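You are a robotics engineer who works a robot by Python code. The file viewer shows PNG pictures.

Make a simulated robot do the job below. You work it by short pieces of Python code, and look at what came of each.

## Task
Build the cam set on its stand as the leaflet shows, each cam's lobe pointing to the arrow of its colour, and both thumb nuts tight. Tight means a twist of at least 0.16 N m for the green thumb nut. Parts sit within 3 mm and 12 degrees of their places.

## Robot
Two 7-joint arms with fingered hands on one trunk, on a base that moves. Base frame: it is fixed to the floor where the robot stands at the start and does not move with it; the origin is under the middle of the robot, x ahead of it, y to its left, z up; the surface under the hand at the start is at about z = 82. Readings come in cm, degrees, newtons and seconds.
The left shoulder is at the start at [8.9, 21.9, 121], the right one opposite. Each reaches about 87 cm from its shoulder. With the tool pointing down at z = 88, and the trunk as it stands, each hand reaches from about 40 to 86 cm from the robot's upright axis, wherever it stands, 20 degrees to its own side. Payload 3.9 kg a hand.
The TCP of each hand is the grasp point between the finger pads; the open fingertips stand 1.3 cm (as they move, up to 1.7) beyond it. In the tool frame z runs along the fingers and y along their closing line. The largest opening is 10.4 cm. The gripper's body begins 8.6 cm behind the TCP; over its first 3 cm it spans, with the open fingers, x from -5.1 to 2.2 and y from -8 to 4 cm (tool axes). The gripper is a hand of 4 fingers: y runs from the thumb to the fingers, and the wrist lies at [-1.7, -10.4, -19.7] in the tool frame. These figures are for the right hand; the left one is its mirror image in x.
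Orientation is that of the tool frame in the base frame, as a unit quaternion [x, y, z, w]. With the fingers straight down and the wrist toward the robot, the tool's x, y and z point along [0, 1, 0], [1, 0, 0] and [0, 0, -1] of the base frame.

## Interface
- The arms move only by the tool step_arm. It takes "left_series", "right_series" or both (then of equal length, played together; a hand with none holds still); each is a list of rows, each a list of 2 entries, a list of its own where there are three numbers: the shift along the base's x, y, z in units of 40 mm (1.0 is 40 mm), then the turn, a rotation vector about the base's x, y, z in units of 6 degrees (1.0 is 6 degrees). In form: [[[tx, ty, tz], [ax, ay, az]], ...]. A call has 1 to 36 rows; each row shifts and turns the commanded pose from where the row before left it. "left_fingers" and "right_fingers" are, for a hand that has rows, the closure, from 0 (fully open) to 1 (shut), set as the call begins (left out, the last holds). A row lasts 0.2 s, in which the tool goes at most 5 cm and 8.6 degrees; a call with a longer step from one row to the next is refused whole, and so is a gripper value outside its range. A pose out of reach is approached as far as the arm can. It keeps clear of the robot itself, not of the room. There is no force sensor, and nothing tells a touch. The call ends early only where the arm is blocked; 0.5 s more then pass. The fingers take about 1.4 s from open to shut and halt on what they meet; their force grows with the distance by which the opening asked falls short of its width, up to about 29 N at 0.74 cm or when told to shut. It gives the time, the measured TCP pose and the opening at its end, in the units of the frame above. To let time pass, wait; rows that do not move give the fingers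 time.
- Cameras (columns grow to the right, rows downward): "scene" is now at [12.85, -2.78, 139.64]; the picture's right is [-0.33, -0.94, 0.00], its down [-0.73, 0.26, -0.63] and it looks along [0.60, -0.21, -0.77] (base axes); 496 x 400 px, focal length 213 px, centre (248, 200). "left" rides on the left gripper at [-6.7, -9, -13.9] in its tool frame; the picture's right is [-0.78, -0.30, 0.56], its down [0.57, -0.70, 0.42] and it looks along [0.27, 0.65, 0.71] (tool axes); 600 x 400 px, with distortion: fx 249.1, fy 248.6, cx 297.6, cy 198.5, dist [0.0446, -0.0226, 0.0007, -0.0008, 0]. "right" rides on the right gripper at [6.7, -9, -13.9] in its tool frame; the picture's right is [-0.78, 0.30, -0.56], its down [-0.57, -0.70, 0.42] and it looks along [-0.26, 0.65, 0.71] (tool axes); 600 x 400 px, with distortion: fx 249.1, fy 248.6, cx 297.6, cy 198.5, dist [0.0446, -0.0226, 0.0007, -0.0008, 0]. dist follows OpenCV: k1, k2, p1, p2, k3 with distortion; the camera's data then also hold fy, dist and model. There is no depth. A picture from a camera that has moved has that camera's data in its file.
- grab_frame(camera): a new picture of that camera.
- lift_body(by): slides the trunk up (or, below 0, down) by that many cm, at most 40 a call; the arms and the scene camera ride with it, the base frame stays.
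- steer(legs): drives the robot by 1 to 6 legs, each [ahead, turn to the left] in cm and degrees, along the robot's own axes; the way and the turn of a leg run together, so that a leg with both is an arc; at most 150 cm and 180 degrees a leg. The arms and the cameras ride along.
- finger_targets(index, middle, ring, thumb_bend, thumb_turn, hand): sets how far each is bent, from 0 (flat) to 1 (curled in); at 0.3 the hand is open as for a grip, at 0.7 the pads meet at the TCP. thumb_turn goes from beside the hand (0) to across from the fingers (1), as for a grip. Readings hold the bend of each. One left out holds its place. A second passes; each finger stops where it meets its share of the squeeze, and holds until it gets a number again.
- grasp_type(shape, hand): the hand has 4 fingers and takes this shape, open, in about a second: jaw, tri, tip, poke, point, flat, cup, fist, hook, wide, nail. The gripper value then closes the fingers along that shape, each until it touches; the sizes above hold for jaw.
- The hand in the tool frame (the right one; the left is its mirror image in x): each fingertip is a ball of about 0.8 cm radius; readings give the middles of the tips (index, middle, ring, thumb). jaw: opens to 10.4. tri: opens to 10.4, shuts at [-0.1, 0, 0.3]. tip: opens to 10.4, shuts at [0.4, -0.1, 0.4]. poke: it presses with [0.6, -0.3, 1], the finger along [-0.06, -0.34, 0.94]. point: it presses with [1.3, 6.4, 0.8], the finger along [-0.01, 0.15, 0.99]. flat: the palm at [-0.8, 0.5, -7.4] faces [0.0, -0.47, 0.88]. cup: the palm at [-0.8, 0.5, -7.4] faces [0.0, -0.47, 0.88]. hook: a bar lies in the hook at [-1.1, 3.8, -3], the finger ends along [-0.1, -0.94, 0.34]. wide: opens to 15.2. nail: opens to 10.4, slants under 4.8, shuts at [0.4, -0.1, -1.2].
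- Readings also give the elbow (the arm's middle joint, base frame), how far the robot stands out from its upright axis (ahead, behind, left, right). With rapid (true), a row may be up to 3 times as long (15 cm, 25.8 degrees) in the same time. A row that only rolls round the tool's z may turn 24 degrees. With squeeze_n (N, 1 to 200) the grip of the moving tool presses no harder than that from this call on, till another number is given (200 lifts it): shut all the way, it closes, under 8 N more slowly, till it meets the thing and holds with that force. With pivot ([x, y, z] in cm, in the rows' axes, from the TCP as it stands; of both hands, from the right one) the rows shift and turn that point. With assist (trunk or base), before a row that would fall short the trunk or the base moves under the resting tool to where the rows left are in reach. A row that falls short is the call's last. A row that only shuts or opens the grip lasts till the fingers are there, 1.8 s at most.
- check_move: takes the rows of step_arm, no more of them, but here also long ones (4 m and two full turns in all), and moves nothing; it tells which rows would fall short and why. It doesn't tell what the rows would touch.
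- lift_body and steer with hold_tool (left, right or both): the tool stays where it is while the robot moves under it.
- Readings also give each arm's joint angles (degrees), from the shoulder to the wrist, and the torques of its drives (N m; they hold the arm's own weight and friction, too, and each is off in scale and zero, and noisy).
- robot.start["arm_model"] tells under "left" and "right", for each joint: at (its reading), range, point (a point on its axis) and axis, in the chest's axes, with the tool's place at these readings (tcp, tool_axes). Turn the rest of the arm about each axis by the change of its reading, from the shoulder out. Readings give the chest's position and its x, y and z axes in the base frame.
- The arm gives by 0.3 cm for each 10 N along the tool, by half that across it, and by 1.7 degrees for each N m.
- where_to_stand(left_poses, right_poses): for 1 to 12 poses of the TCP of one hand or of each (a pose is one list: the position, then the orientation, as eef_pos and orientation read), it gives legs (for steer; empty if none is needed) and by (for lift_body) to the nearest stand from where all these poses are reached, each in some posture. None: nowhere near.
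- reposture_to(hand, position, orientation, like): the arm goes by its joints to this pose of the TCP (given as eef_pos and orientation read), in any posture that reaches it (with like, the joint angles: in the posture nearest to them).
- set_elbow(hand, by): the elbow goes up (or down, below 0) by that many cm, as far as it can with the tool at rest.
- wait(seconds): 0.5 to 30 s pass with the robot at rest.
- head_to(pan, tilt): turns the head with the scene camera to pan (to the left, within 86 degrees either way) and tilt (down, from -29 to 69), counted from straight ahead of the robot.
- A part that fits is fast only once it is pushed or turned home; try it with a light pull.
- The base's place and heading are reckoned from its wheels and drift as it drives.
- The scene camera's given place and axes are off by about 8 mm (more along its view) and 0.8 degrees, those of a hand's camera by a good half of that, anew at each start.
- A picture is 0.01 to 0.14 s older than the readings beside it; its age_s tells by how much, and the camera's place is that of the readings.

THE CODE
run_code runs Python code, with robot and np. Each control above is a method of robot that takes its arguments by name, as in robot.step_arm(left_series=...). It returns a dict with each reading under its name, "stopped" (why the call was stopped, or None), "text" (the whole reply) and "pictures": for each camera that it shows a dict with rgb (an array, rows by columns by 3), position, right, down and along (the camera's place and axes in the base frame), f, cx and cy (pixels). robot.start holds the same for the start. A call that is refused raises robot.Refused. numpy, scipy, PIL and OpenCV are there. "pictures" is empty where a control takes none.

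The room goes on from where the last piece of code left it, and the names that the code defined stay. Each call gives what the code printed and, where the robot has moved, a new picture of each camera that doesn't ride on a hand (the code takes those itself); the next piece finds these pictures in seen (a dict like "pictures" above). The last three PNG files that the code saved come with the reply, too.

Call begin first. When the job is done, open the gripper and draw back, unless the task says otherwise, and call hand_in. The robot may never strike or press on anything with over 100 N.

Request:
begin()

```text
The code runs in /workdir/runs/start0.
time: 0.0
left_eef_pos: [50.55, 2.72, 116.97]
left_orientation: [0.707, 0.707, 0.0, 0.0]
left_grip_width: 10.38
left_shape: jaw
left_bend: [0.3, 0.3, 0.3, 0.3, 0.98]
left_fingertips: [[-1.2, 5.96, 0.3], [1.09, 6.07, 0.44], [3.49, 5.99, 0.01], [-0.01, -6.0, 0.14]]
left_joint angles: [70.0, 40.2, -39.7, 125.3, 55.1, -115.2, 77.0]
left_joint torques: [12.58, 4.8, 5.55, 0.88, -1.01, 0.35, -0.02]
left_elbow: [35.56, 33.26, 116.92]
right_eef_pos: [48.17, -30.15, 120.8]
right_orientation: [0.707, 0.707, 0.0, 0.0]
right_grip_width: 10.37
right_shape: jaw
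right_bend: [0.3, 0.3, 0.3, 0.3, 0.98]
right_fingertips: [[1.19, 5.99, 0.4], [-1.13, 5.97, 0.37], [-3.5, 5.84, -0.03], [-0.09, -5.96, 0.08]]
right_joint angles: [35.7, 61.5, 9.8, 130.8, 68.3, -115.0, 42.3]
right_joint torques: [11.17, 8.17, 6.13, -0.39, -1.06, 0.55, 0.02]
right_elbow: [22.34, -46.2, 111.99]
trunk travel left (down, up): [-65.0, 29.0]
robot x, y, heading: [-0.1, -0.06, 0.5]
stands out: [58.2, 23.5, 40.4, 54.3]
chest position: [-0.08, 0.07, 119.74]
chest axes: [[1.0, 0.0, -0.0002], [0.0, 1.0, 0.0001], [0.0002, -0.0001, 1.0]]
head pan, tilt: [-19.5, 50.7]
at 0 s; pictures: scene
```

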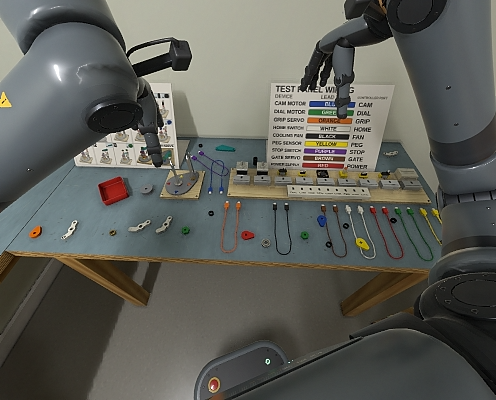

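```python
from PIL import Image
import cv2, json
print(robot.start.keys())
print(robot.start['arm_model'])
def save(p,name,s=1):
    im=Image.fromarray(p['rgb'])
    if s!=1: im=im.resize((int(im.width*s),int(im.height*s)),Image.LANCZOS)
    im.save(name)
for c in ['left','right','scene']:
    r=robot.grab_frame(camera=c)
    p=r['pictures'][c]
    print({k:v for k,v in p.items() if k!='rgb'})
    save(p,c+'.png',2)
print(r['text'])
```

```text
dict_keys(['stopped', 'text', 'time', 'left_eef_pos', 'left_orientation', 'left_grip_width', 'left_shape', 'left_bend', 'left_fingertips', 'left_joint angles', 'left_joint torques', 'left_elbow', 'right_eef_pos', 'right_orientation', 'right_grip_width', 'right_shape', 'right_bend', 'right_fingertips', 'right_joint angles', 'right_joint torques', 'right_elbow', 'trunk travel left (down, up)', 'robot x, y, heading', 'stands out', 'chest position', 'chest axes', 'head pan, tilt', 'pictures', 'arm_model'])
{'left': {'at': [70.0, 40.2, -39.71, 125.26, 55.1, -115.17, 76.98], 'range': [[-66.0, 170.0], [-23.0, 147.0], [-147.0, 147.0], [2.0, 144.0], [-164.0, 164.0], [-115.0, 115.0], [-172.0, 172.0]], 'point': [[6.98, 15.36, 0.01], [8.91, 21.92, 1.3], [16.41, 25.96, -0.31], [35.4, 33.17, -2.76], [37.35, 23.4, 2.59], [39.98, 4.35, 16.91], [43.29, 4.35, 12.52]], 'axis': [[0.0001, -0.9554, -0.2954], [0.3418, -0.2776, 0.8978], [-0.865, -0.4665, 0.1851], [0.0643, -0.4688, -0.881], [0.093, 0.8818, -0.4624], [-0.7781, -0.2254, -0.5864], [-0.6018, 0.0, 0.7986]], 'slides': [False, False, False, False, False, False, False], 'tcp': [50.43, 2.67, -2.74], 'tool_axes': [[-0.0001, 1.0, 0.0], [1.0, 0.0001, 0.0], [0.0, 0.0, -1.0]]}, 'right': {'at': [35.66, 61.48, 9.83, 130.77, 68.27, -115.0, 42.27], 'range': [[-66.0, 170.0], [-23.0, 147.0], [-147.0, 147.0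], [2.0, 144.0], [-164.0, 164.0], [-115.0, 115.0], [-172.0, 172.0]], 'point': [[6.98, -15.34, 0.01], [8.18, -22.18, 0.38], [11.8, -29.46, -2.65], [22.42, -46.2, -7.7], [27.85, -41.28, 0.92], [37.67, -31.71, 20.58], [40.98, -31.71, 16.19]], 'axis': [[-0.0001, -0.9553, 0.2956], [-0.8124, -0.1723, -0.557], [0.4173, -0.839, -0.3491], [-0.54, -0.5379, 0.6474], [0.2811, 0.6097, 0.7411], [0.5371, -0.7399, 0.405], [0.602, -0.0001, -0.7985]], 'slides': [False, False, False, False, False, False, False], 'tcp': [48.12, -30.03, 0.93], 'tool_axes': [[0.0, 1.0, -0.0001], [1.0, 0.0, 0.0002], [0.0002, -0.0001, -1.0]]}}
{'position': array([ 41.39,  -3.94, 130.85]), 'right': array([-0.2971, -0.7754, -0.5573]), 'down': array([-0.7006,  0.5736, -0.4246]), 'along': array([ 0.6487,  0.2643, -0.7136]), 'f': 249.1, 'cx': 297.6, 'cy': 198.5, 'fy': 248.6, 'dist': array([ 0.0446, -0.0226,  0.0007, -0.0008,  0.    ]), 'model': 'radial', 'age_s': 0.048}
{'position': array([ 39.22, -23.47, 134.54]), 'right': array([ 0.2979, -0.7746,  0.5579]), 'down': array([-0.6996, -0.5748, -0.4245]), 'along': array([ 0.6495, -0.2639, -0.7131]), 'f': 249.1, 'cx': 297.6, 'cy': 198.5, 'fy': 248.6, 'dist': array([ 0.0446, -0.0226,  0.0007, -0.0008,  0.    ]), 'model': 'radial', 'age_s': 0.042}
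{'position': array([ 12.85,  -2.78, 139.64]), 'right': array([-0.3336, -0.9427,  0.    ]), 'down': array([-0.7297,  0.2582, -0.6332]), 'along': array([ 0.5969, -0.2112, -0.774 ]), 'f': 212.8, 'cx': 248.0, 'cy': 200.0, 'age_s': 0.05}
taken
at 0 s; pictures: left.png, right.png, scene.png
```

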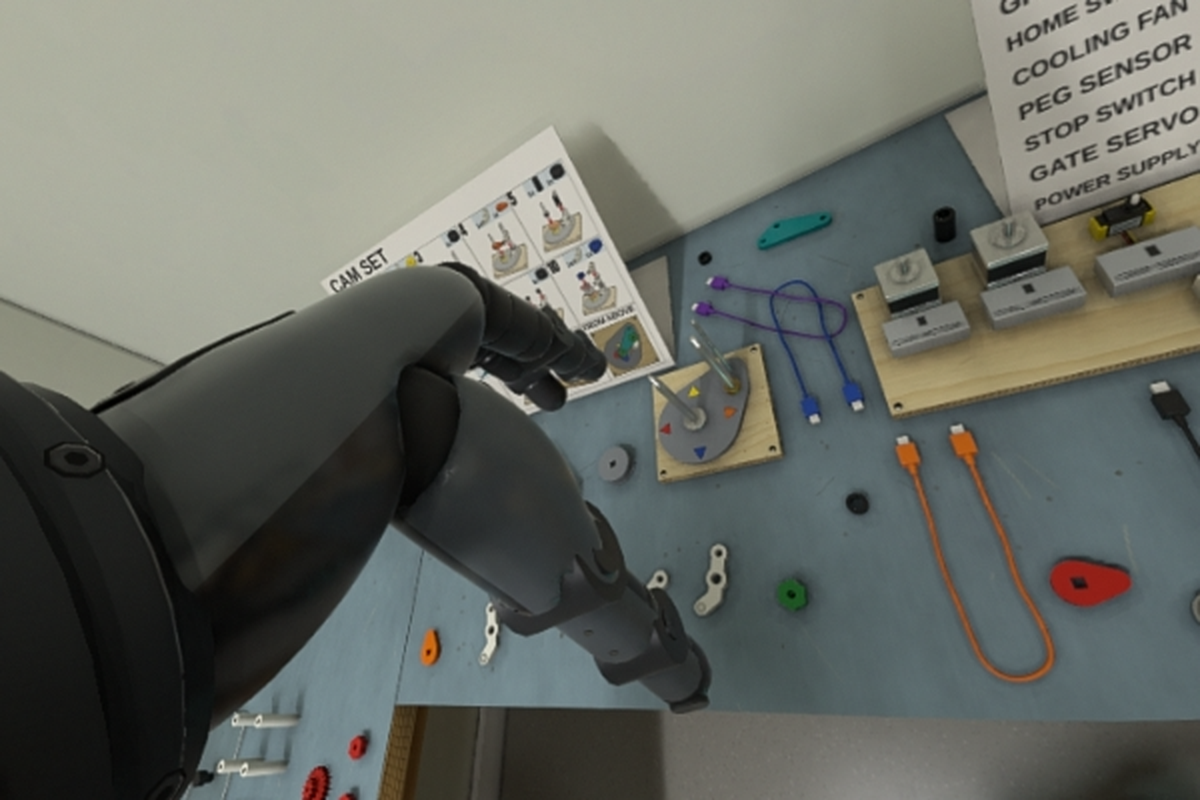

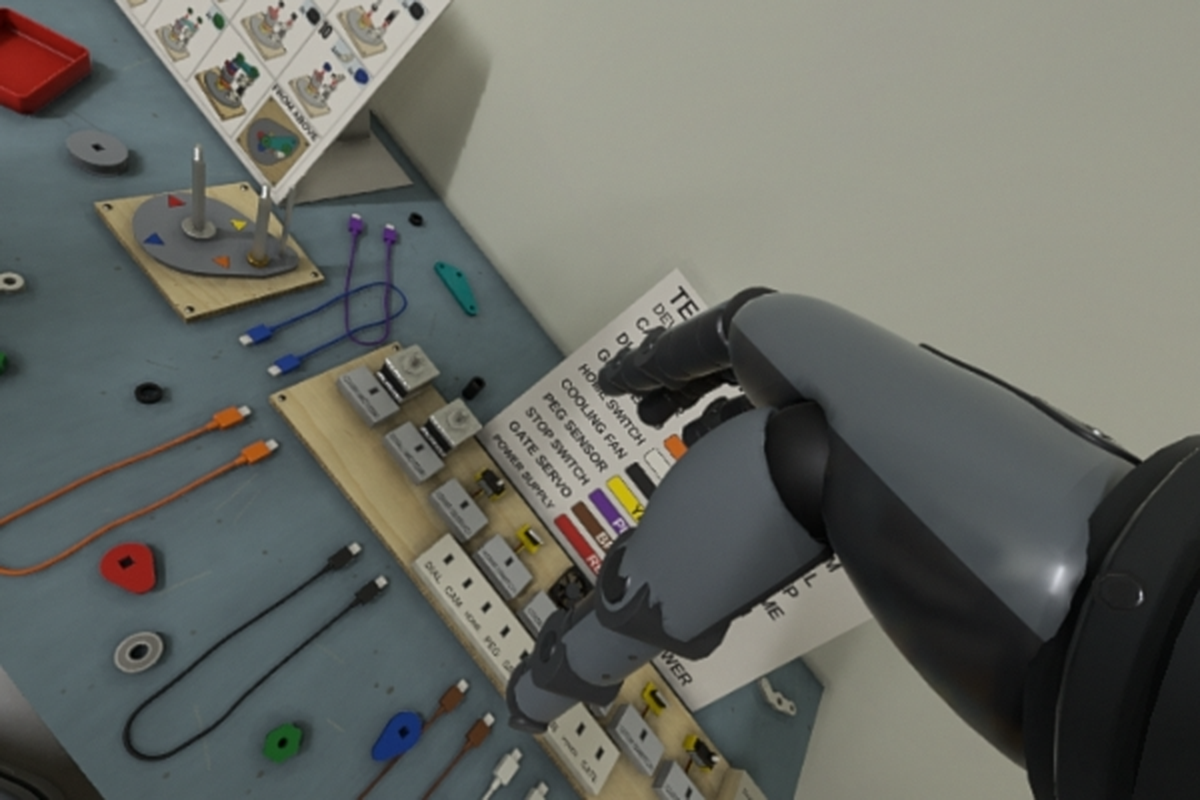

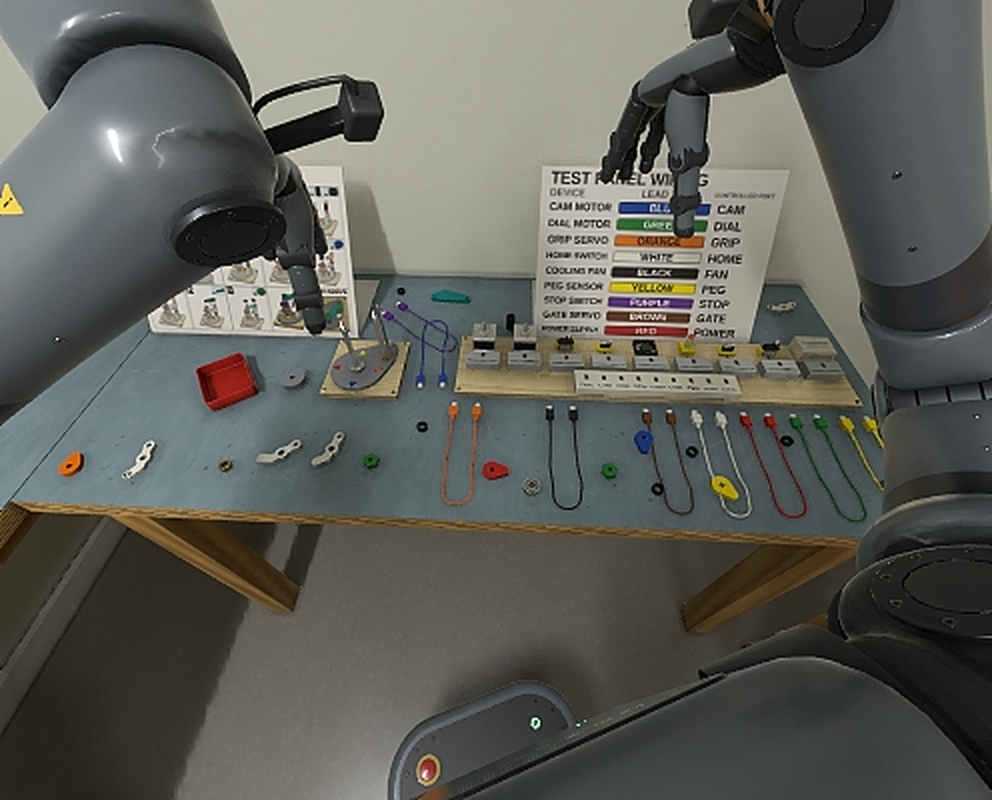

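```python
from scipy.spatial.transform import Rotation as Rot
import time
S={'last':robot.start}
def upd(r):
    if 'left_eef_pos' in r: S['last']=r
    return r
def pose(h):
    r=S['last']; return np.array(r[h+'_eef_pos'],float), Rot.from_quat(r[h+'_orientation'])
def grab(c):
    r=robot.grab_frame(camera=c); return r['pictures'][c]
def Kof(p):
    return np.array([[p['f'],0,p['cx']],[0,p.get('fy',p['f']),p['cy']],[0,0,1.]]), np.array(p.get('dist',np.zeros(5)),float)
def Rof(p):
    M=np.array([p['right'],p['down'],p['along']]).T
    U,_,Vt=np.linalg.svd(M); return U@Vt
def ray(p,u,v):
    K,d=Kof(p)
    n=cv2.undistortPoints(np.array([[[u,v]]],float),K,d)[0,0]
    w=Rof(p)@np.array([n[0],n[1],1.]); return np.array(p['position'],float), w/np.linalg.norm(w)
def hit(p,u,v,z):
    o,w=ray(p,u,v); return o+w*(z-o[2])/w[2]
def proj(p,X):
    K,d=Kof(p); X=np.atleast_2d(np.array(X,float))
    Xc=(X-p['position'])@Rof(p)
    return cv2.projectPoints(Xc,np.zeros(3),np.zeros(3),K,d)[0][:,0,:]
def tri(obs):
    A=np.zeros((3,3));b=np.zeros(3);R=[]
    for p,u,v in obs:
        o,w=ray(p,u,v);M=np.eye(3)-np.outer(w,w);A+=M;b+=M@o;R.append((o,M))
    X=np.linalg.solve(A,b); return X,[round(float(np.linalg.norm(M@(X-o))),2) for o,M in R]
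np.set_printoptions(precision=2,suppress=True,linewidth=150)
L0=grab('left');R0=grab('right');S0=grab('scene')
print('stand tip',tri([(L0,652/2,377/2),(R0,198/2,147/2)]))
print('red cam',tri([(L0,1078/2,582/2),(R0,125/2,562/2),(S0,492/2,470/2)]))
print('black',tri([(L0,857/2,501/2),(R0,149/2,391/2),(S0,422/2,427/2)]))
print('grey',tri([(L0,613/2,464/2),(R0,98/2,148/2),(S0,293/2,376/2)]))
print('leaf corner',tri([(L0,675/2,362/2),(R0,277/2,203/2)]))
print('leaf corner top',tri([(L0,553/2,126/2),(S0,343/2,167/2)]))
for n,(u,v) in dict(orange=(71,463),lever1=(140,459),brass=(226,465),lever2=(279,453),lever3=(329,449),gn1=(371,460),red=(495,470),washer=(532,485),gn2=(609,470),blue=(643,440),yellow=(724,487),b1=(657,489),b2=(691,451),b3=(786,441),lev4=(782,305),teal=(450,296),b4=(401,291),b5=(510,325),tray=(226,385),leafL=(150,332),leafR=(355,337),edgeL=(20,503),edgeR=(860,538)).items():
    print(n,hit(S0,u/2,v/2,82))
```

```text
stand tip (array([72.21,  3.41, 94.16]), [0.17, 0.17])
red cam (array([ 45.14, -13.32,  80.91]), [0.24, 0.22, 0.24])
black (array([57.09, -4.83, 80.89]), [0.3, 0.25, 0.32])
grey (array([73.83, 14.57, 83.23]), [0.41, 0.23, 0.24])
leaf corner (array([81.97,  2.3 , 82.28]), [0.23, 0.23])
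leaf corner top (array([ 86.41,  -3.39, 111.79]), [0.41, 0.41])
orange [67.45 48.26 82.  ]
lever1 [64.67 38.23 82.  ]
brass [59.   25.44 82.  ]
lever2 [58.55 17.6  82.  ]
lever3 [56.67 10.04 82.  ]
gn1 [52.38  4.03 82.  ]
red [ 44.2  -13.71  82.  ]
washer [ 39.92 -18.1   82.  ]
gn2 [ 38.34 -30.29  82.  ]
blue [ 41.42 -38.22  82.  ]
yellow [ 30.01 -45.11  82.  ]
b1 [ 33.08 -35.46  82.  ]
b2 [ 37.04 -44.3   82.  ]
b3 [ 33.51 -59.98  82.  ]
lev4 [ 61.65 -84.99  82.  ]
teal [ 88.36 -18.83  82.  ]
b4 [93.7  -9.08 82.  ]
b5 [ 75.02 -27.82  82.  ]
tray [76.82 26.19 82.  ]
leafL [97.2  41.25 82.  ]
leafR [81.94  2.55 82.  ]
edgeL [62.17 53.52 82.  ]
edgeR [ 17.26 -57.74  82.  ]
at 0 s; pictures: none, as the robot has not moved
```

```python
R_DOWN=Rot.from_quat([0.70710678,0.70710678,0,0])
def ori(yaw=0,tilt=0,roll=0):
    # yaw about base z; tilt: fingers swing forward (toward tool y); roll: about the forward axis
    return Rot.from_euler('z',yaw,degrees=True)*Rot.from_euler('y',-tilt,degrees=True)*Rot.from_euler('x',roll,degrees=True)*R_DOWN
def rows_to(h,pos,R=None,step=3.0,rstep=6.0,frm=None):
    p0,R0=pose(h) if frm is None else frm
    d=np.array(pos,float)-p0
    rv=np.zeros(3) if R is None else np.degrees((R*R0.inv()).as_rotvec())
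    n=int(max(1,np.ceil(np.linalg.norm(d)/step),np.ceil(np.linalg.norm(rv)/rstep)))
    return [[list(map(float,d/n/4)),list(map(float,rv/n/6))] for _ in range(n)]
def play(h,rows,fingers=None,**kw):
    r=None
    for i in range(0,len(rows),36):
        a={h+'_series':rows[i:i+36]}
        if fingers is not None: a[h+'_fingers']=fingers
        a.update(kw)
        r=upd(robot.step_arm(**a))
        if r['stopped']: print('STOPPED',r['stopped']); break
    return r
def move(h,pos,R=None,step=3.0,rstep=6.0,fingers=None,quiet=False,**kw):
    r=play(h,rows_to(h,pos,R,step,rstep),fingers,**kw)
    p,Rn=pose(h)
    if not quiet:
        print(h,'at',p,'err',p-np.array(pos),'rot err',None if R is None else round(np.degrees((R*Rn.inv()).magnitude()),2),'w',r[h+'_grip_width'])
    return r
def chk(h,pos,R=None,step=3.0,rstep=6.0):
    r=robot.check_move(**{h+'_series':rows_to(h,pos,R,step,rstep)[:36]}); print(r['text']); return r
chk('left',[66,26,102],ori(-25,15))
```

```text
every row is in reach
left fingertips at the last pose, as now bent (base frame): [[70.6, 22.5, 103.2], [71.7, 24.5, 103.2], [72.6, 26.7, 103.6], [60.6, 28.4, 100.4]]
at 0 s; pictures: scene
```

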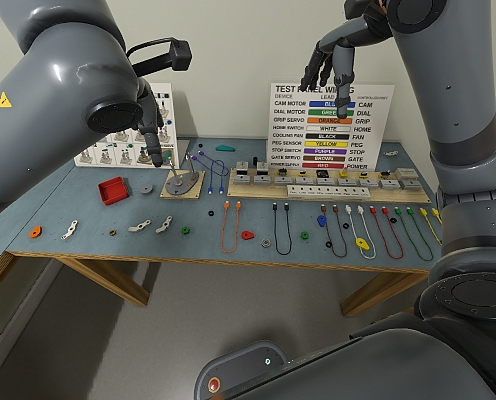

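```python
r=move('left',[66,26,100],ori(-30,25))
print(r['text'])
L1=grab('left');save(L1,'left.png',2)
```

```text
left at [65.92 25.99 99.89] err [-0.08 -0.01 -0.11] rot err 0.16 w 10.38
time: 2.7
left_eef_pos: [65.92, 25.99, 99.89]
left_orientation: [0.846, 0.488, 0.107, 0.188]
left_grip_width: 10.38
left_shape: jaw
left_bend: [0.3, 0.3, 0.3, 0.3, 0.98]
left_fingertips: [[-1.2, 5.96, 0.3], [1.09, 6.07, 0.44], [3.49, 5.99, 0.01], [-0.01, -6.0, 0.14]]
left_joint angles: [27.6, 73.2, -31.5, 109.0, 67.0, -28.6, 10.4]
left_joint torques: [10.73, 12.91, 7.34, 2.94, -0.74, 1.47, 0.01]
left_elbow: [18.39, 48.37, 113.07]
right_eef_pos: [48.21, -30.0, 120.46]
right_orientation: [0.707, 0.707, 0.0, 0.0]
right_grip_width: 10.37
right_shape: jaw
right_bend: [0.3, 0.3, 0.3, 0.3, 0.98]
right_fingertips: [[1.19, 5.99, 0.4], [-1.13, 5.97, 0.37], [-3.51, 5.95, 0.03], [-0.09, -5.96, 0.08]]
right_joint angles: [35.7, 61.5, 9.8, 130.7, 68.3, -115.0, 42.2]
right_joint torques: [11.79, 8.99, 5.96, -0.41, -1.06, 0.56, -0.02]
right_elbow: [22.34, -46.2, 111.99]
left joints allow a turn about the tool's z of: [0.0, -120.0]
trunk travel left (down, up): [-65.0, 29.0]
robot x, y, heading: [-0.1, -0.06, 0.5]
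stands out: [73.5, 23.5, 56.0, 54.3]
chest position: [-0.05, 0.1, 119.72]
chest axes: [[1.0, 0.0001, -0.0004], [-0.0001, 1.0, -0.0002], [0.0004, 0.0002, 1.0]]
head pan, tilt: [-19.5, 50.7]
at 3 s; pictures: scene, left.png
```

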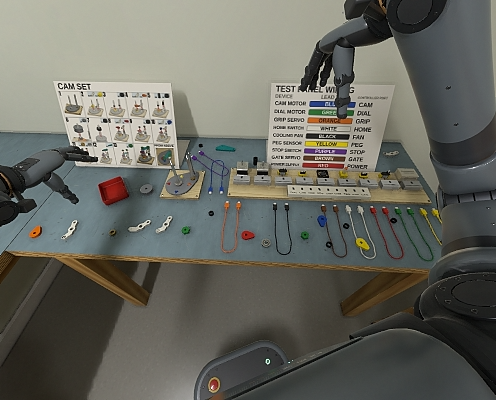

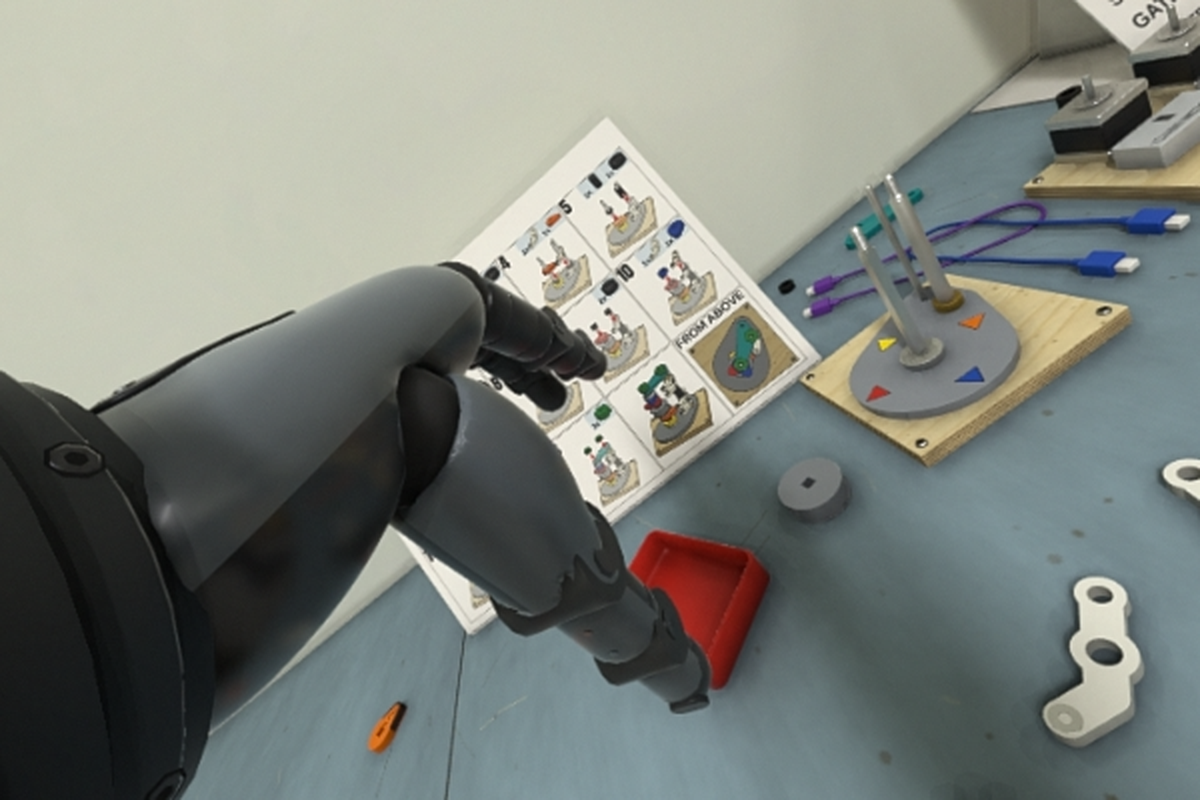

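```python
S1=seen['scene']
TR=tri([(L0,553/2,126/2),(L1,608/2,118/2),(S1,172,83)]);print(TR)
BR=tri([(L0,675/2,362/2),(L1,822/2,357/2),(R0,277/2,203/2)]);print(BR)
BL=tri([(L1,470/2,634/2),(S1,75,166)]);print(BL)
TL=tri([(L0,320/2,283/2),(S1,52,82)]);print(TL)
print('tips')
print(tri([(L0,652/2,377/2),(R0,198/2,147/2),(L1,857/2,230/2)]))
print(tri([(L0,693/2,336/2),(R0,266/2,186/2),(L1,889/2,177/2)]))
print(tri([(L0,693/2,322/2),(R0,293/2,186/2),(L1,868/2,188/2)]))
print('board')
print(tri([(L0,659/2,482/2),(R0,95/2,203/2),(L1,927/2,459/2)]))
print(tri([(L0,783/2,457/2),(R0,187/2,316/2),(L1,1129/2,307/2)]))
print('grey',tri([(L0,613/2,464/2),(R0,98/2,148/2),(L1,808/2,483/2)]))
print('lever',tri([(L0,717/2,579/2),(L1,1104/2,651/2)]), tri([(L0,659/2,580/2),(L1,1100/2,594/2)]))
print('base front',hit(S0,268,343,25))
```

```text
(array([ 96.29,  -3.41, 107.94]), [0.5, 0.11, 0.57])
(array([82.01,  2.32, 82.16]), [0.27, 0.08, 0.19])
(array([97.93, 41.68, 81.58]), [0.11, 0.11])
(array([109.27,  35.09, 108.65]), [0.21, 0.21])
tips
(array([72.05,  3.32, 94.34]), [0.18, 0.17, 0.02])
(array([73.01, -1.99, 94.42]), [0.26, 0.27, 0.01])
(array([75.3 , -2.77, 93.7 ]), [0.16, 0.13, 0.04])
board
(array([68.87, 10.63, 82.52]), [0.29, 0.17, 0.16])
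(array([63.95, -2.  , 82.66]), [0.19, 0.15, 0.06])
grey (array([74.09, 14.86, 82.97]), [0.25, 0.31, 0.09])
lever (array([61.44, 13.1 , 70.94]), [0.76, 0.76]) (array([59.47, 15.26, 82.74]), [0.08, 0.08])
base front [ 20.04 -14.85  25.  ]
at 3 s; pictures: none, as the robot has not moved
```

```python
r=move('left',[50,30,118],ori(0,15))
ims=[]
for pan,tilt in [(60,45),(10,40),(-65,45)]:
    r=upd(robot.head_to(pan=pan,tilt=tilt))
    p=grab('scene'); S['scan%d'%pan]=p
    save(p,'scan%d.png'%pan,2)
r=upd(robot.head_to(pan=-10,tilt=69))
```

```text
left at [ 49.92  29.96 118.28] err [-0.08 -0.04  0.28] rot err 0.31 w 10.38
at 12 s; pictures: scene, scan60.png, scan10.png, scan-65.png
```

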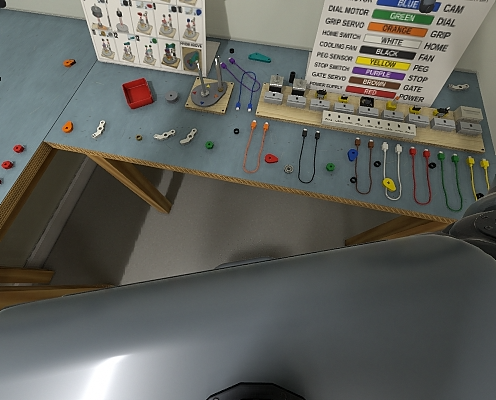

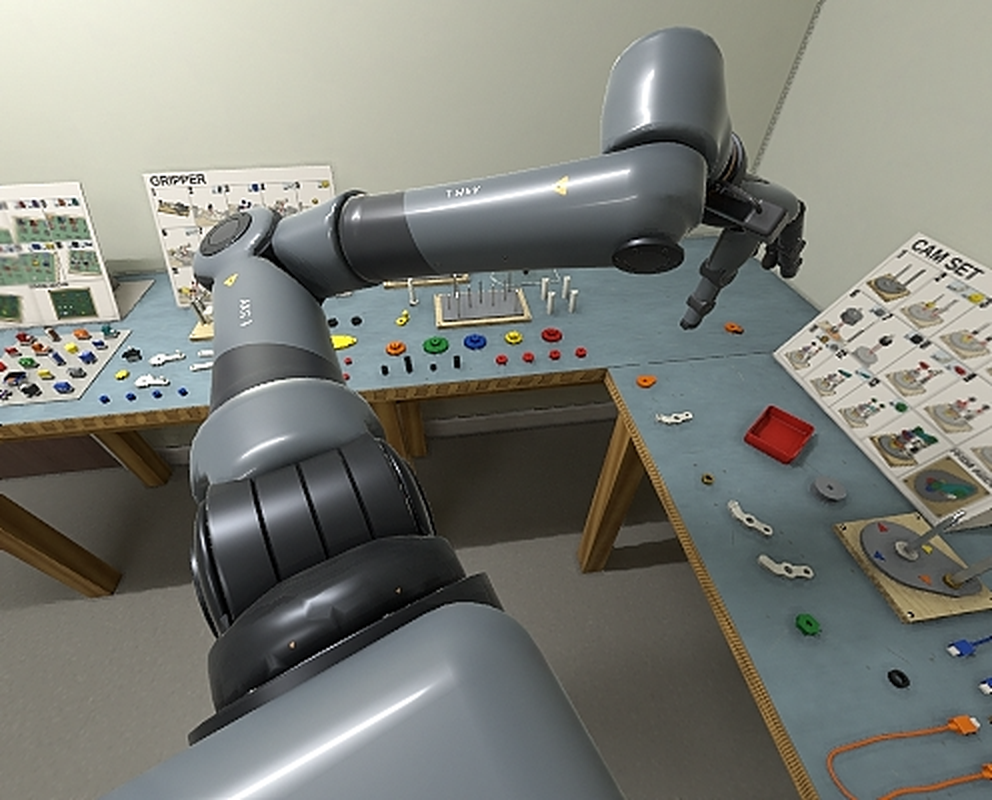

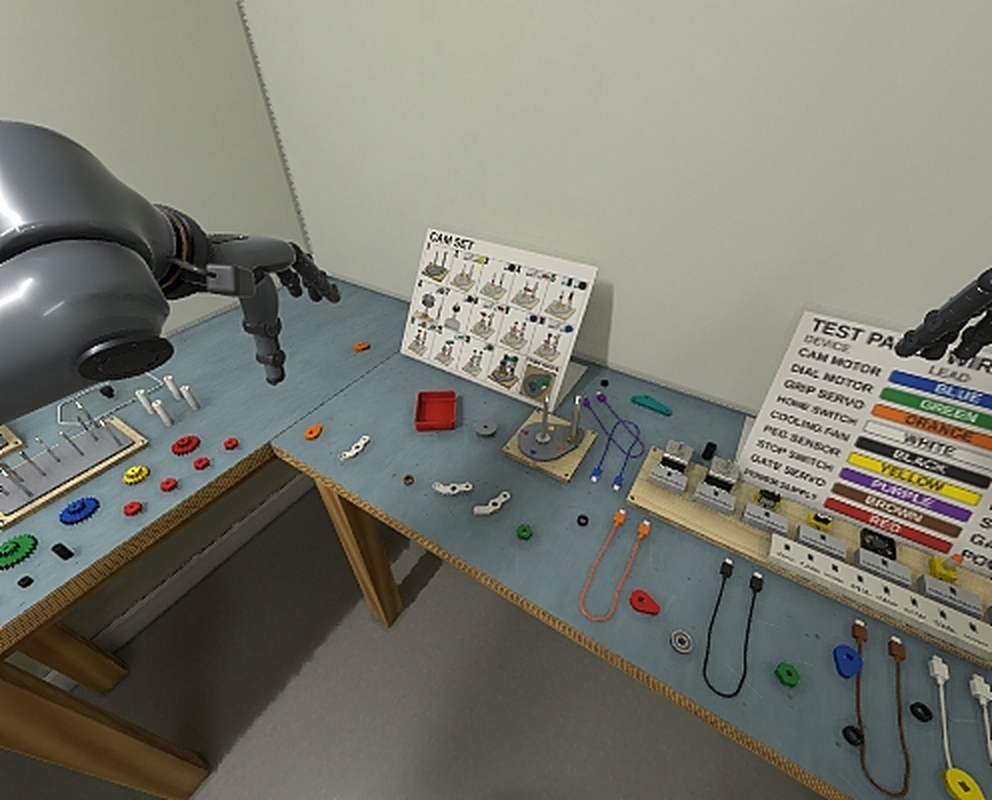

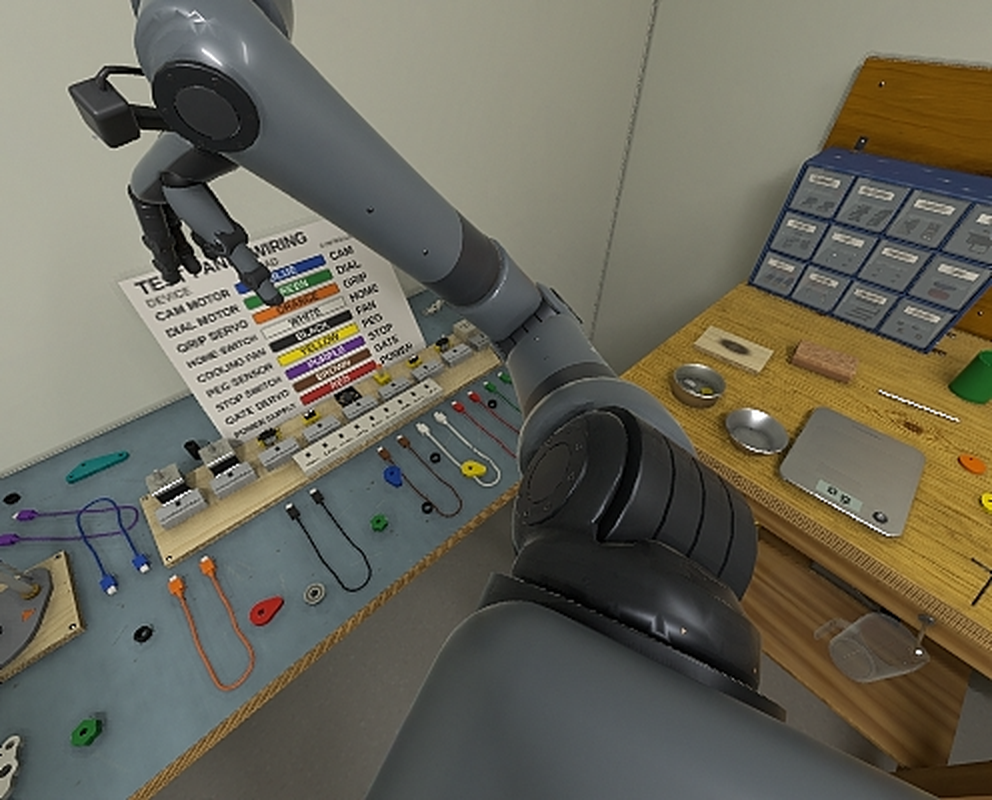

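```python
TH=np.radians(-22)
eU=np.array([np.cos(TH),np.sin(TH),0]);eV=np.array([-np.sin(TH),np.cos(TH),0]);eZ=np.array([0,0,1.])
def W(u,v,z): return u*eU+v*eV+z*eZ
def UV(p): p=np.array(p); return np.array([p@eU,p@eV,p[2]])
def base(): return np.array(S['last']['robot x, y, heading'])
def drive_to(u,v,hd=-22,back=False):
    b=base(); t=W(u,v,0)[:2]; d=t-b[:2]; a=np.degrees(np.arctan2(d[1],d[0])); L=np.linalg.norm(d)
    if back: a+=180; L=-L
    w=lambda x:(x+180)%360-180
    legs=[[0,float(w(a-b[2]))],[float(L),0],[0,float(w(hd-a))]]
    print(legs)
    r=upd(robot.steer(legs=legs)); print(r['stopped'],base(),UV([*base()[:2],0])); return r
r=drive_to(8,22)
r=upd(robot.head_to(pan=0,tilt=48))
print(r['text'])
```

```text
[[0, 47.433585121679016], [23.52091635597376, 0], [0, -69.93358512167902]]
None [ 15.6   16.97 -22.  ] [ 8.11 21.58  0.  ]
time: 20.4
left_eef_pos: [73.23, 26.51, 118.15]
left_orientation: [0.822, 0.554, 0.074, 0.107]
left_grip_width: 10.38
left_shape: jaw
left_bend: [0.3, 0.3, 0.3, 0.3, 0.98]
left_fingertips: [[-1.2, 5.96, 0.3], [1.09, 6.07, 0.44], [3.49, 5.99, 0.01], [-0.01, -6.0, 0.14]]
left_joint angles: [-5.6, 90.2, 28.8, 139.6, 68.3, -70.9, 51.9]
left_joint torques: [6.36, 12.15, 5.54, -1.59, -1.05, 0.89, -0.01]
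left_elbow: [43.0, 61.51, 121.33]
right_eef_pos: [49.03, -28.56, 120.7]
right_orientation: [0.829, 0.559, 0.001, 0.0]
right_grip_width: 10.39
right_shape: jaw
right_bend: [0.3, 0.3, 0.3, 0.3, 0.98]
right_fingertips: [[1.19, 5.99, 0.4], [-1.13, 5.97, 0.37], [-3.51, 5.95, 0.03], [-0.09, -5.96, 0.08]]
right_joint angles: [35.6, 61.5, 9.8, 130.8, 68.3, -115.0, 42.3]
right_joint torques: [11.09, 8.51, 6.16, 0.05, -1.06, 0.59, -0.03]
right_elbow: [19.23, -33.63, 112.21]
trunk travel left (down, up): [-65.0, 29.0]
robot x, y, heading: [15.6, 16.97, -22.0]
stands out: [57.1, 24.1, 58.1, 54.3]
chest position: [15.65, 17.42, 119.66]
chest axes: [[0.9268, -0.3756, -0.0001], [0.3756, 0.9268, 0.0], [0.0001, -0.0001, 1.0]]
head pan, tilt: [0.1, 48.1]
at 20 s; pictures: scene
```

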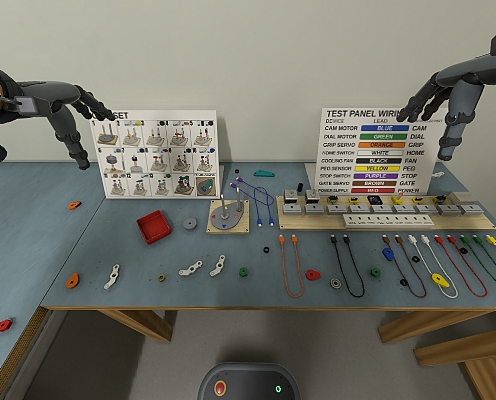

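```python
def oriT(yaw=0,tilt=0,roll=0): return ori(yaw-22,tilt,roll)
r=upd(robot.grasp_type(shape='fist',hand='left'))
nL=np.array([0.9,0,-0.44]); 
def leafpt(v,z,d):  # point d cm in front of leaflet
    u=75.1+(z-82)*0.49
    return W(u-d*0.9,v,z+d*0.44)
chk('left',leafpt(66,100,14),oriT(0,45))
r=move('left',leafpt(66,100,14),oriT(0,45))
L2=grab('left');save(L2,'left.png',2)
```

```text
every row is in reach
left fingertips at the last pose, as now bent (base frame): [[86.6, 35.2, 109.7], [87.3, 37.0, 109.3], [87.5, 39.0, 109.6], [89.9, 32.3, 108.9]]
left at [ 90.8   34.44 106.26] err [-0.05 -0.04  0.1 ] rot err 0.41 w 0.01
at 24 s; pictures: scene, left.png
```

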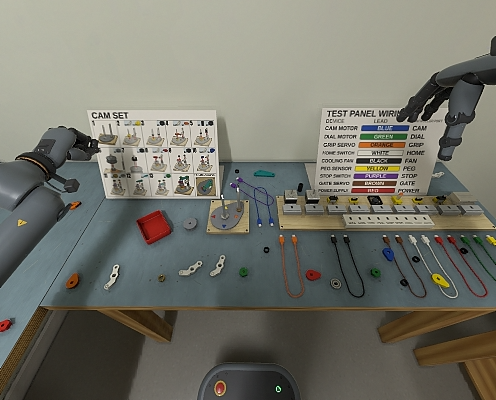

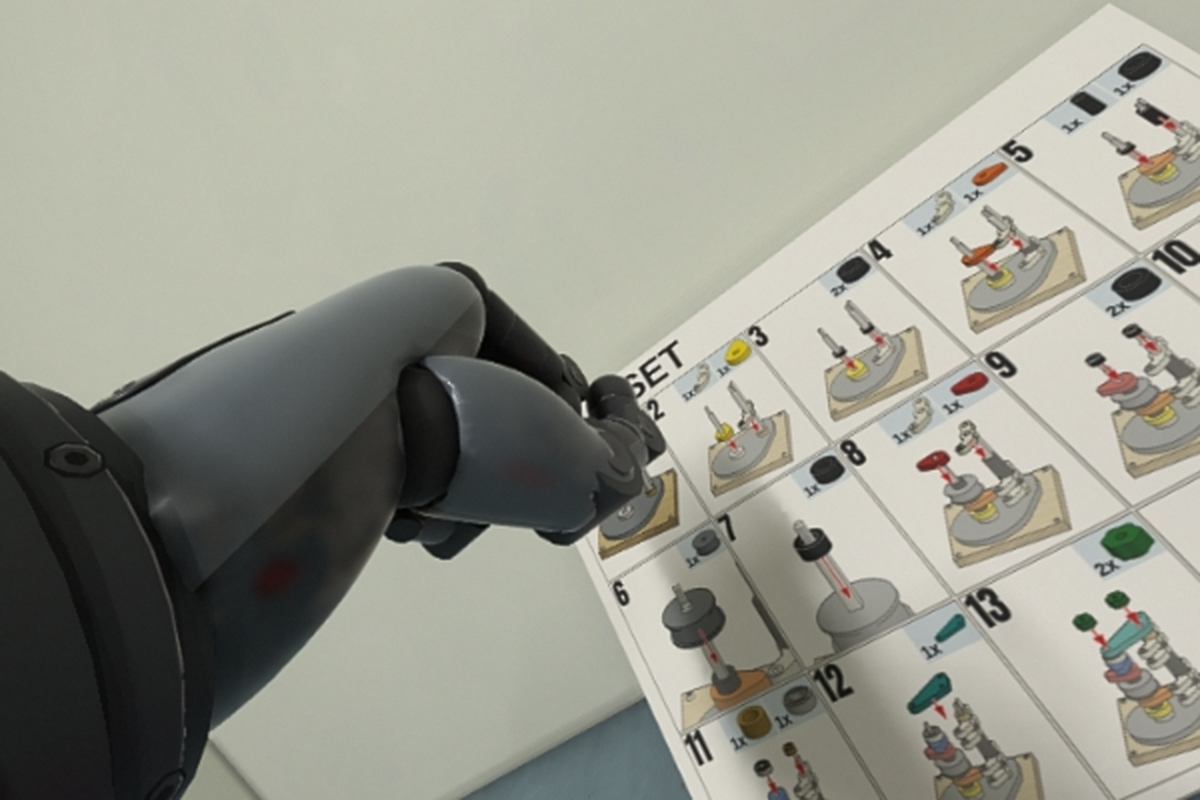

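```python
r=move('left',leafpt(70,102,9),oriT(0,45))
L3=grab('left');save(L3,'left.png',2)
def rectify(p,O,e1,e2,w,h,s=40):
    xs=(np.arange(int(w*s))+.5)/s; ys=(np.arange(int(h*s))+.5)/s
    X=O+xs[None,:,None]*e1+ys[:,None,None]*e2
    Xc=(X.reshape(-1,3)-p['position'])@Rof(p)
    K,d=Kof(p)
    x=Xc[:,0]/Xc[:,2];y=Xc[:,1]/Xc[:,2];r2=x*x+y*y
    rad=1+d[0]*r2+d[1]*r2*r2
    xd=x*rad+2*d[2]*x*y+d[3]*(r2+2*x*x); yd=y*rad+d[2]*(r2+2*y*y)+2*d[3]*x*y
    u=K[0,0]*xd+K[0,2];v=K[1,1]*yd+K[1,2]
    bad=(Xc[:,2]<=0)|(r2>3); u[bad]=-10
    return cv2.remap(p['rgb'],u.reshape(len(ys),-1).astype(np.float32),v.reshape(len(ys),-1).astype(np.float32),cv2.INTER_CUBIC)
eD=-(0.44*eU+0.898*eZ)
O=W(75.1+(110-82)*0.49,76,110)
Image.fromarray(np.vstack([rectify(p,O,-eV,eD,45,32,24) for p in (L2,L3)])).save('rect.png')
```

```text
left at [ 97.39  36.14 105.84] err [-0.04  0.01 -0.12] rot err 0.56 w 0.01
at 25 s; pictures: scene, left.png, rect.png
```

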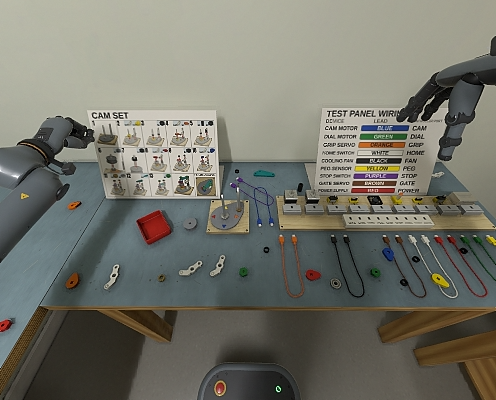

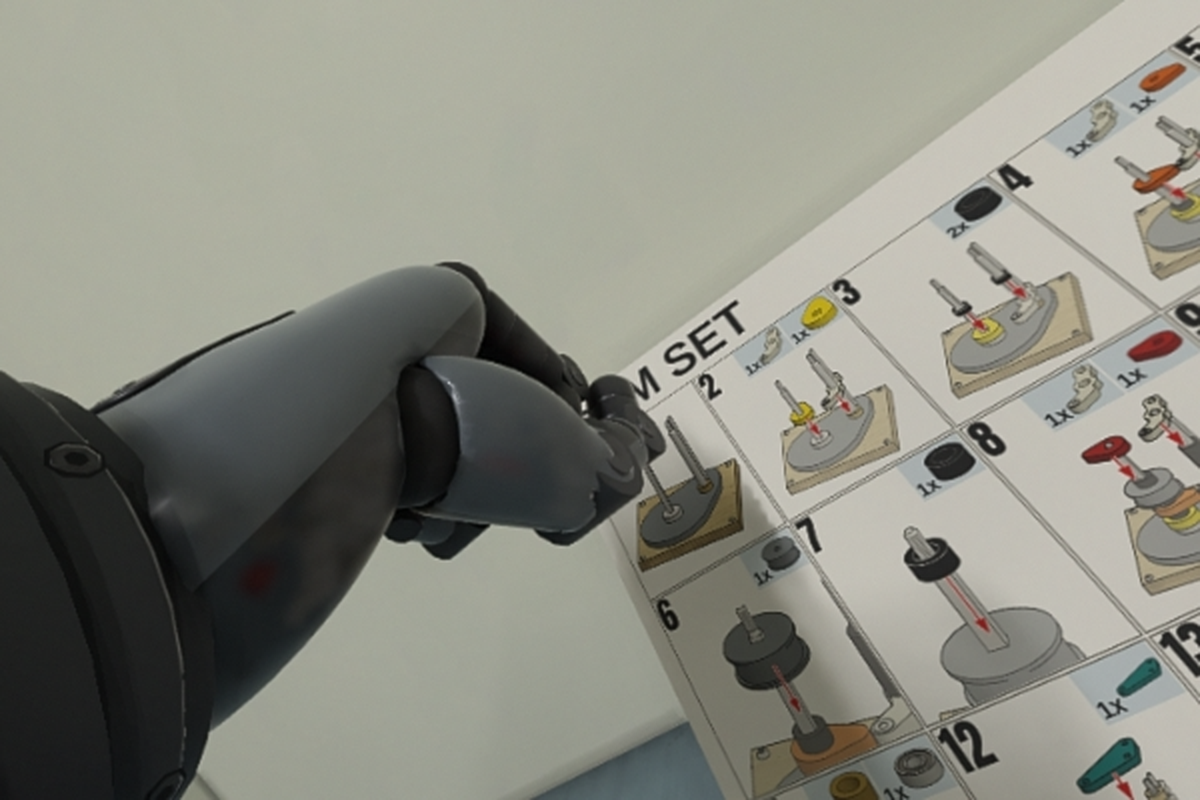

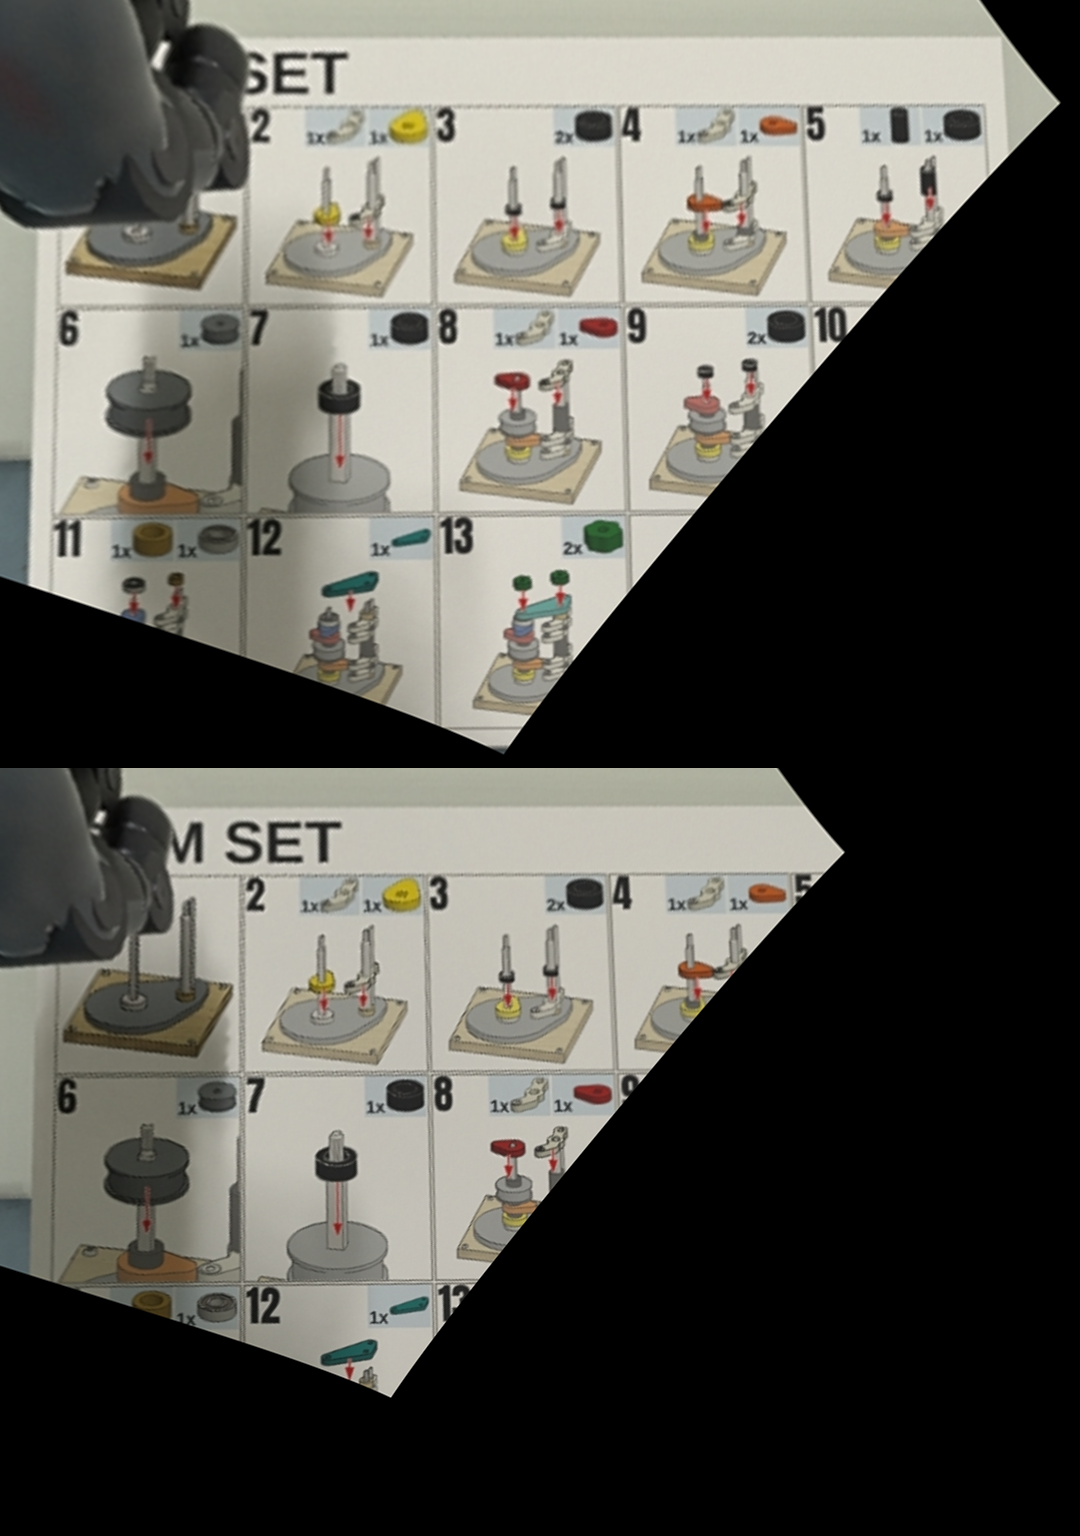

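```python
LF={}
for key,(v,z) in dict(a=(74,104),b=(66,104),c=(58,104),d=(50,104),e=(50,97),f=(58,97),g=(66,97),h=(66,90),i=(58,90),j=(50,90),k=(74,90),l=(80,91)).items():
    if key=='k': move('left',leafpt(66,90,5),oriT(0,45),quiet=True)
    r=move('left',leafpt(v,z,5),oriT(0,45))
    if r['stopped']: break
    LF[key]=grab('left')
def panel(p,c,r_,s=60):
    return rectify(p,O-eV*(1.8+7.85*c)+eD*(4.0+8.6*r_),-eV,eD,8.6,9.2,s)
Image.fromarray(np.vstack([np.hstack([panel(LF['a'],1,0),panel(LF['b'],2,0)]),np.hstack([panel(LF['c'],3,0),panel(LF['d'],4,0)])])).save('p1.png')
Image.fromarray(np.vstack([np.hstack([panel(LF['g'],2,1),panel(LF['f'],3,1)]),np.hstack([panel(LF['e'],4,1),panel(LF['l'],0,2)])])).save('p2.png')
Image.fromarray(np.vstack([np.hstack([panel(LF['k'],1,2),panel(LF['h'],2,2)]),np.hstack([panel(LF['i'],3,2),panel(LF['j'],4,2)])])).save('p3.png')
```

```text
left at [103.19  38.09 106.1 ] err [ 0.01 -0.04 -0.1 ] rot err 0.2 w 0.01
left at [100.12  30.59 106.23] err [-0.06 -0.12  0.03] rot err 0.2 w 0.01
left at [ 97.31  23.41 106.25] err [0.13 0.12 0.05] rot err 0.6 w 0.01
left at [ 94.    15.86 106.33] err [-0.18 -0.01  0.13] rot err 0.25 w 0.01
left at [90.94 17.2  99.06] err [-0.06  0.04 -0.14] rot err 0.24 w 0.01
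left at [94.18 24.52 99.25] err [ 0.18 -0.06  0.05] rot err 0.51 w 0.01
left at [97.03 32.05 99.27] err [0.03 0.06 0.07] rot err 0.2 w 0.01
left at [93.78 33.29 92.19] err [-0.04  0.01 -0.01] rot err 0.29 w 0.01
left at [90.75 25.81 92.22] err [-0.07 -0.05  0.02] rot err 0.29 w 0.01
left at [87.87 18.46 92.1 ] err [ 0.05  0.02 -0.1 ] rot err 0.42 w 0.01
left at [96.79 40.69 92.22] err [-0.02 -0.01  0.02] rot err 0.16 w 0.01
left at [99.5  46.1  93.08] err [-0.02  0.02 -0.12] rot err 0.81 w 0.01
at 41 s; pictures: scene, p1.png, p2.png, p3.png
```

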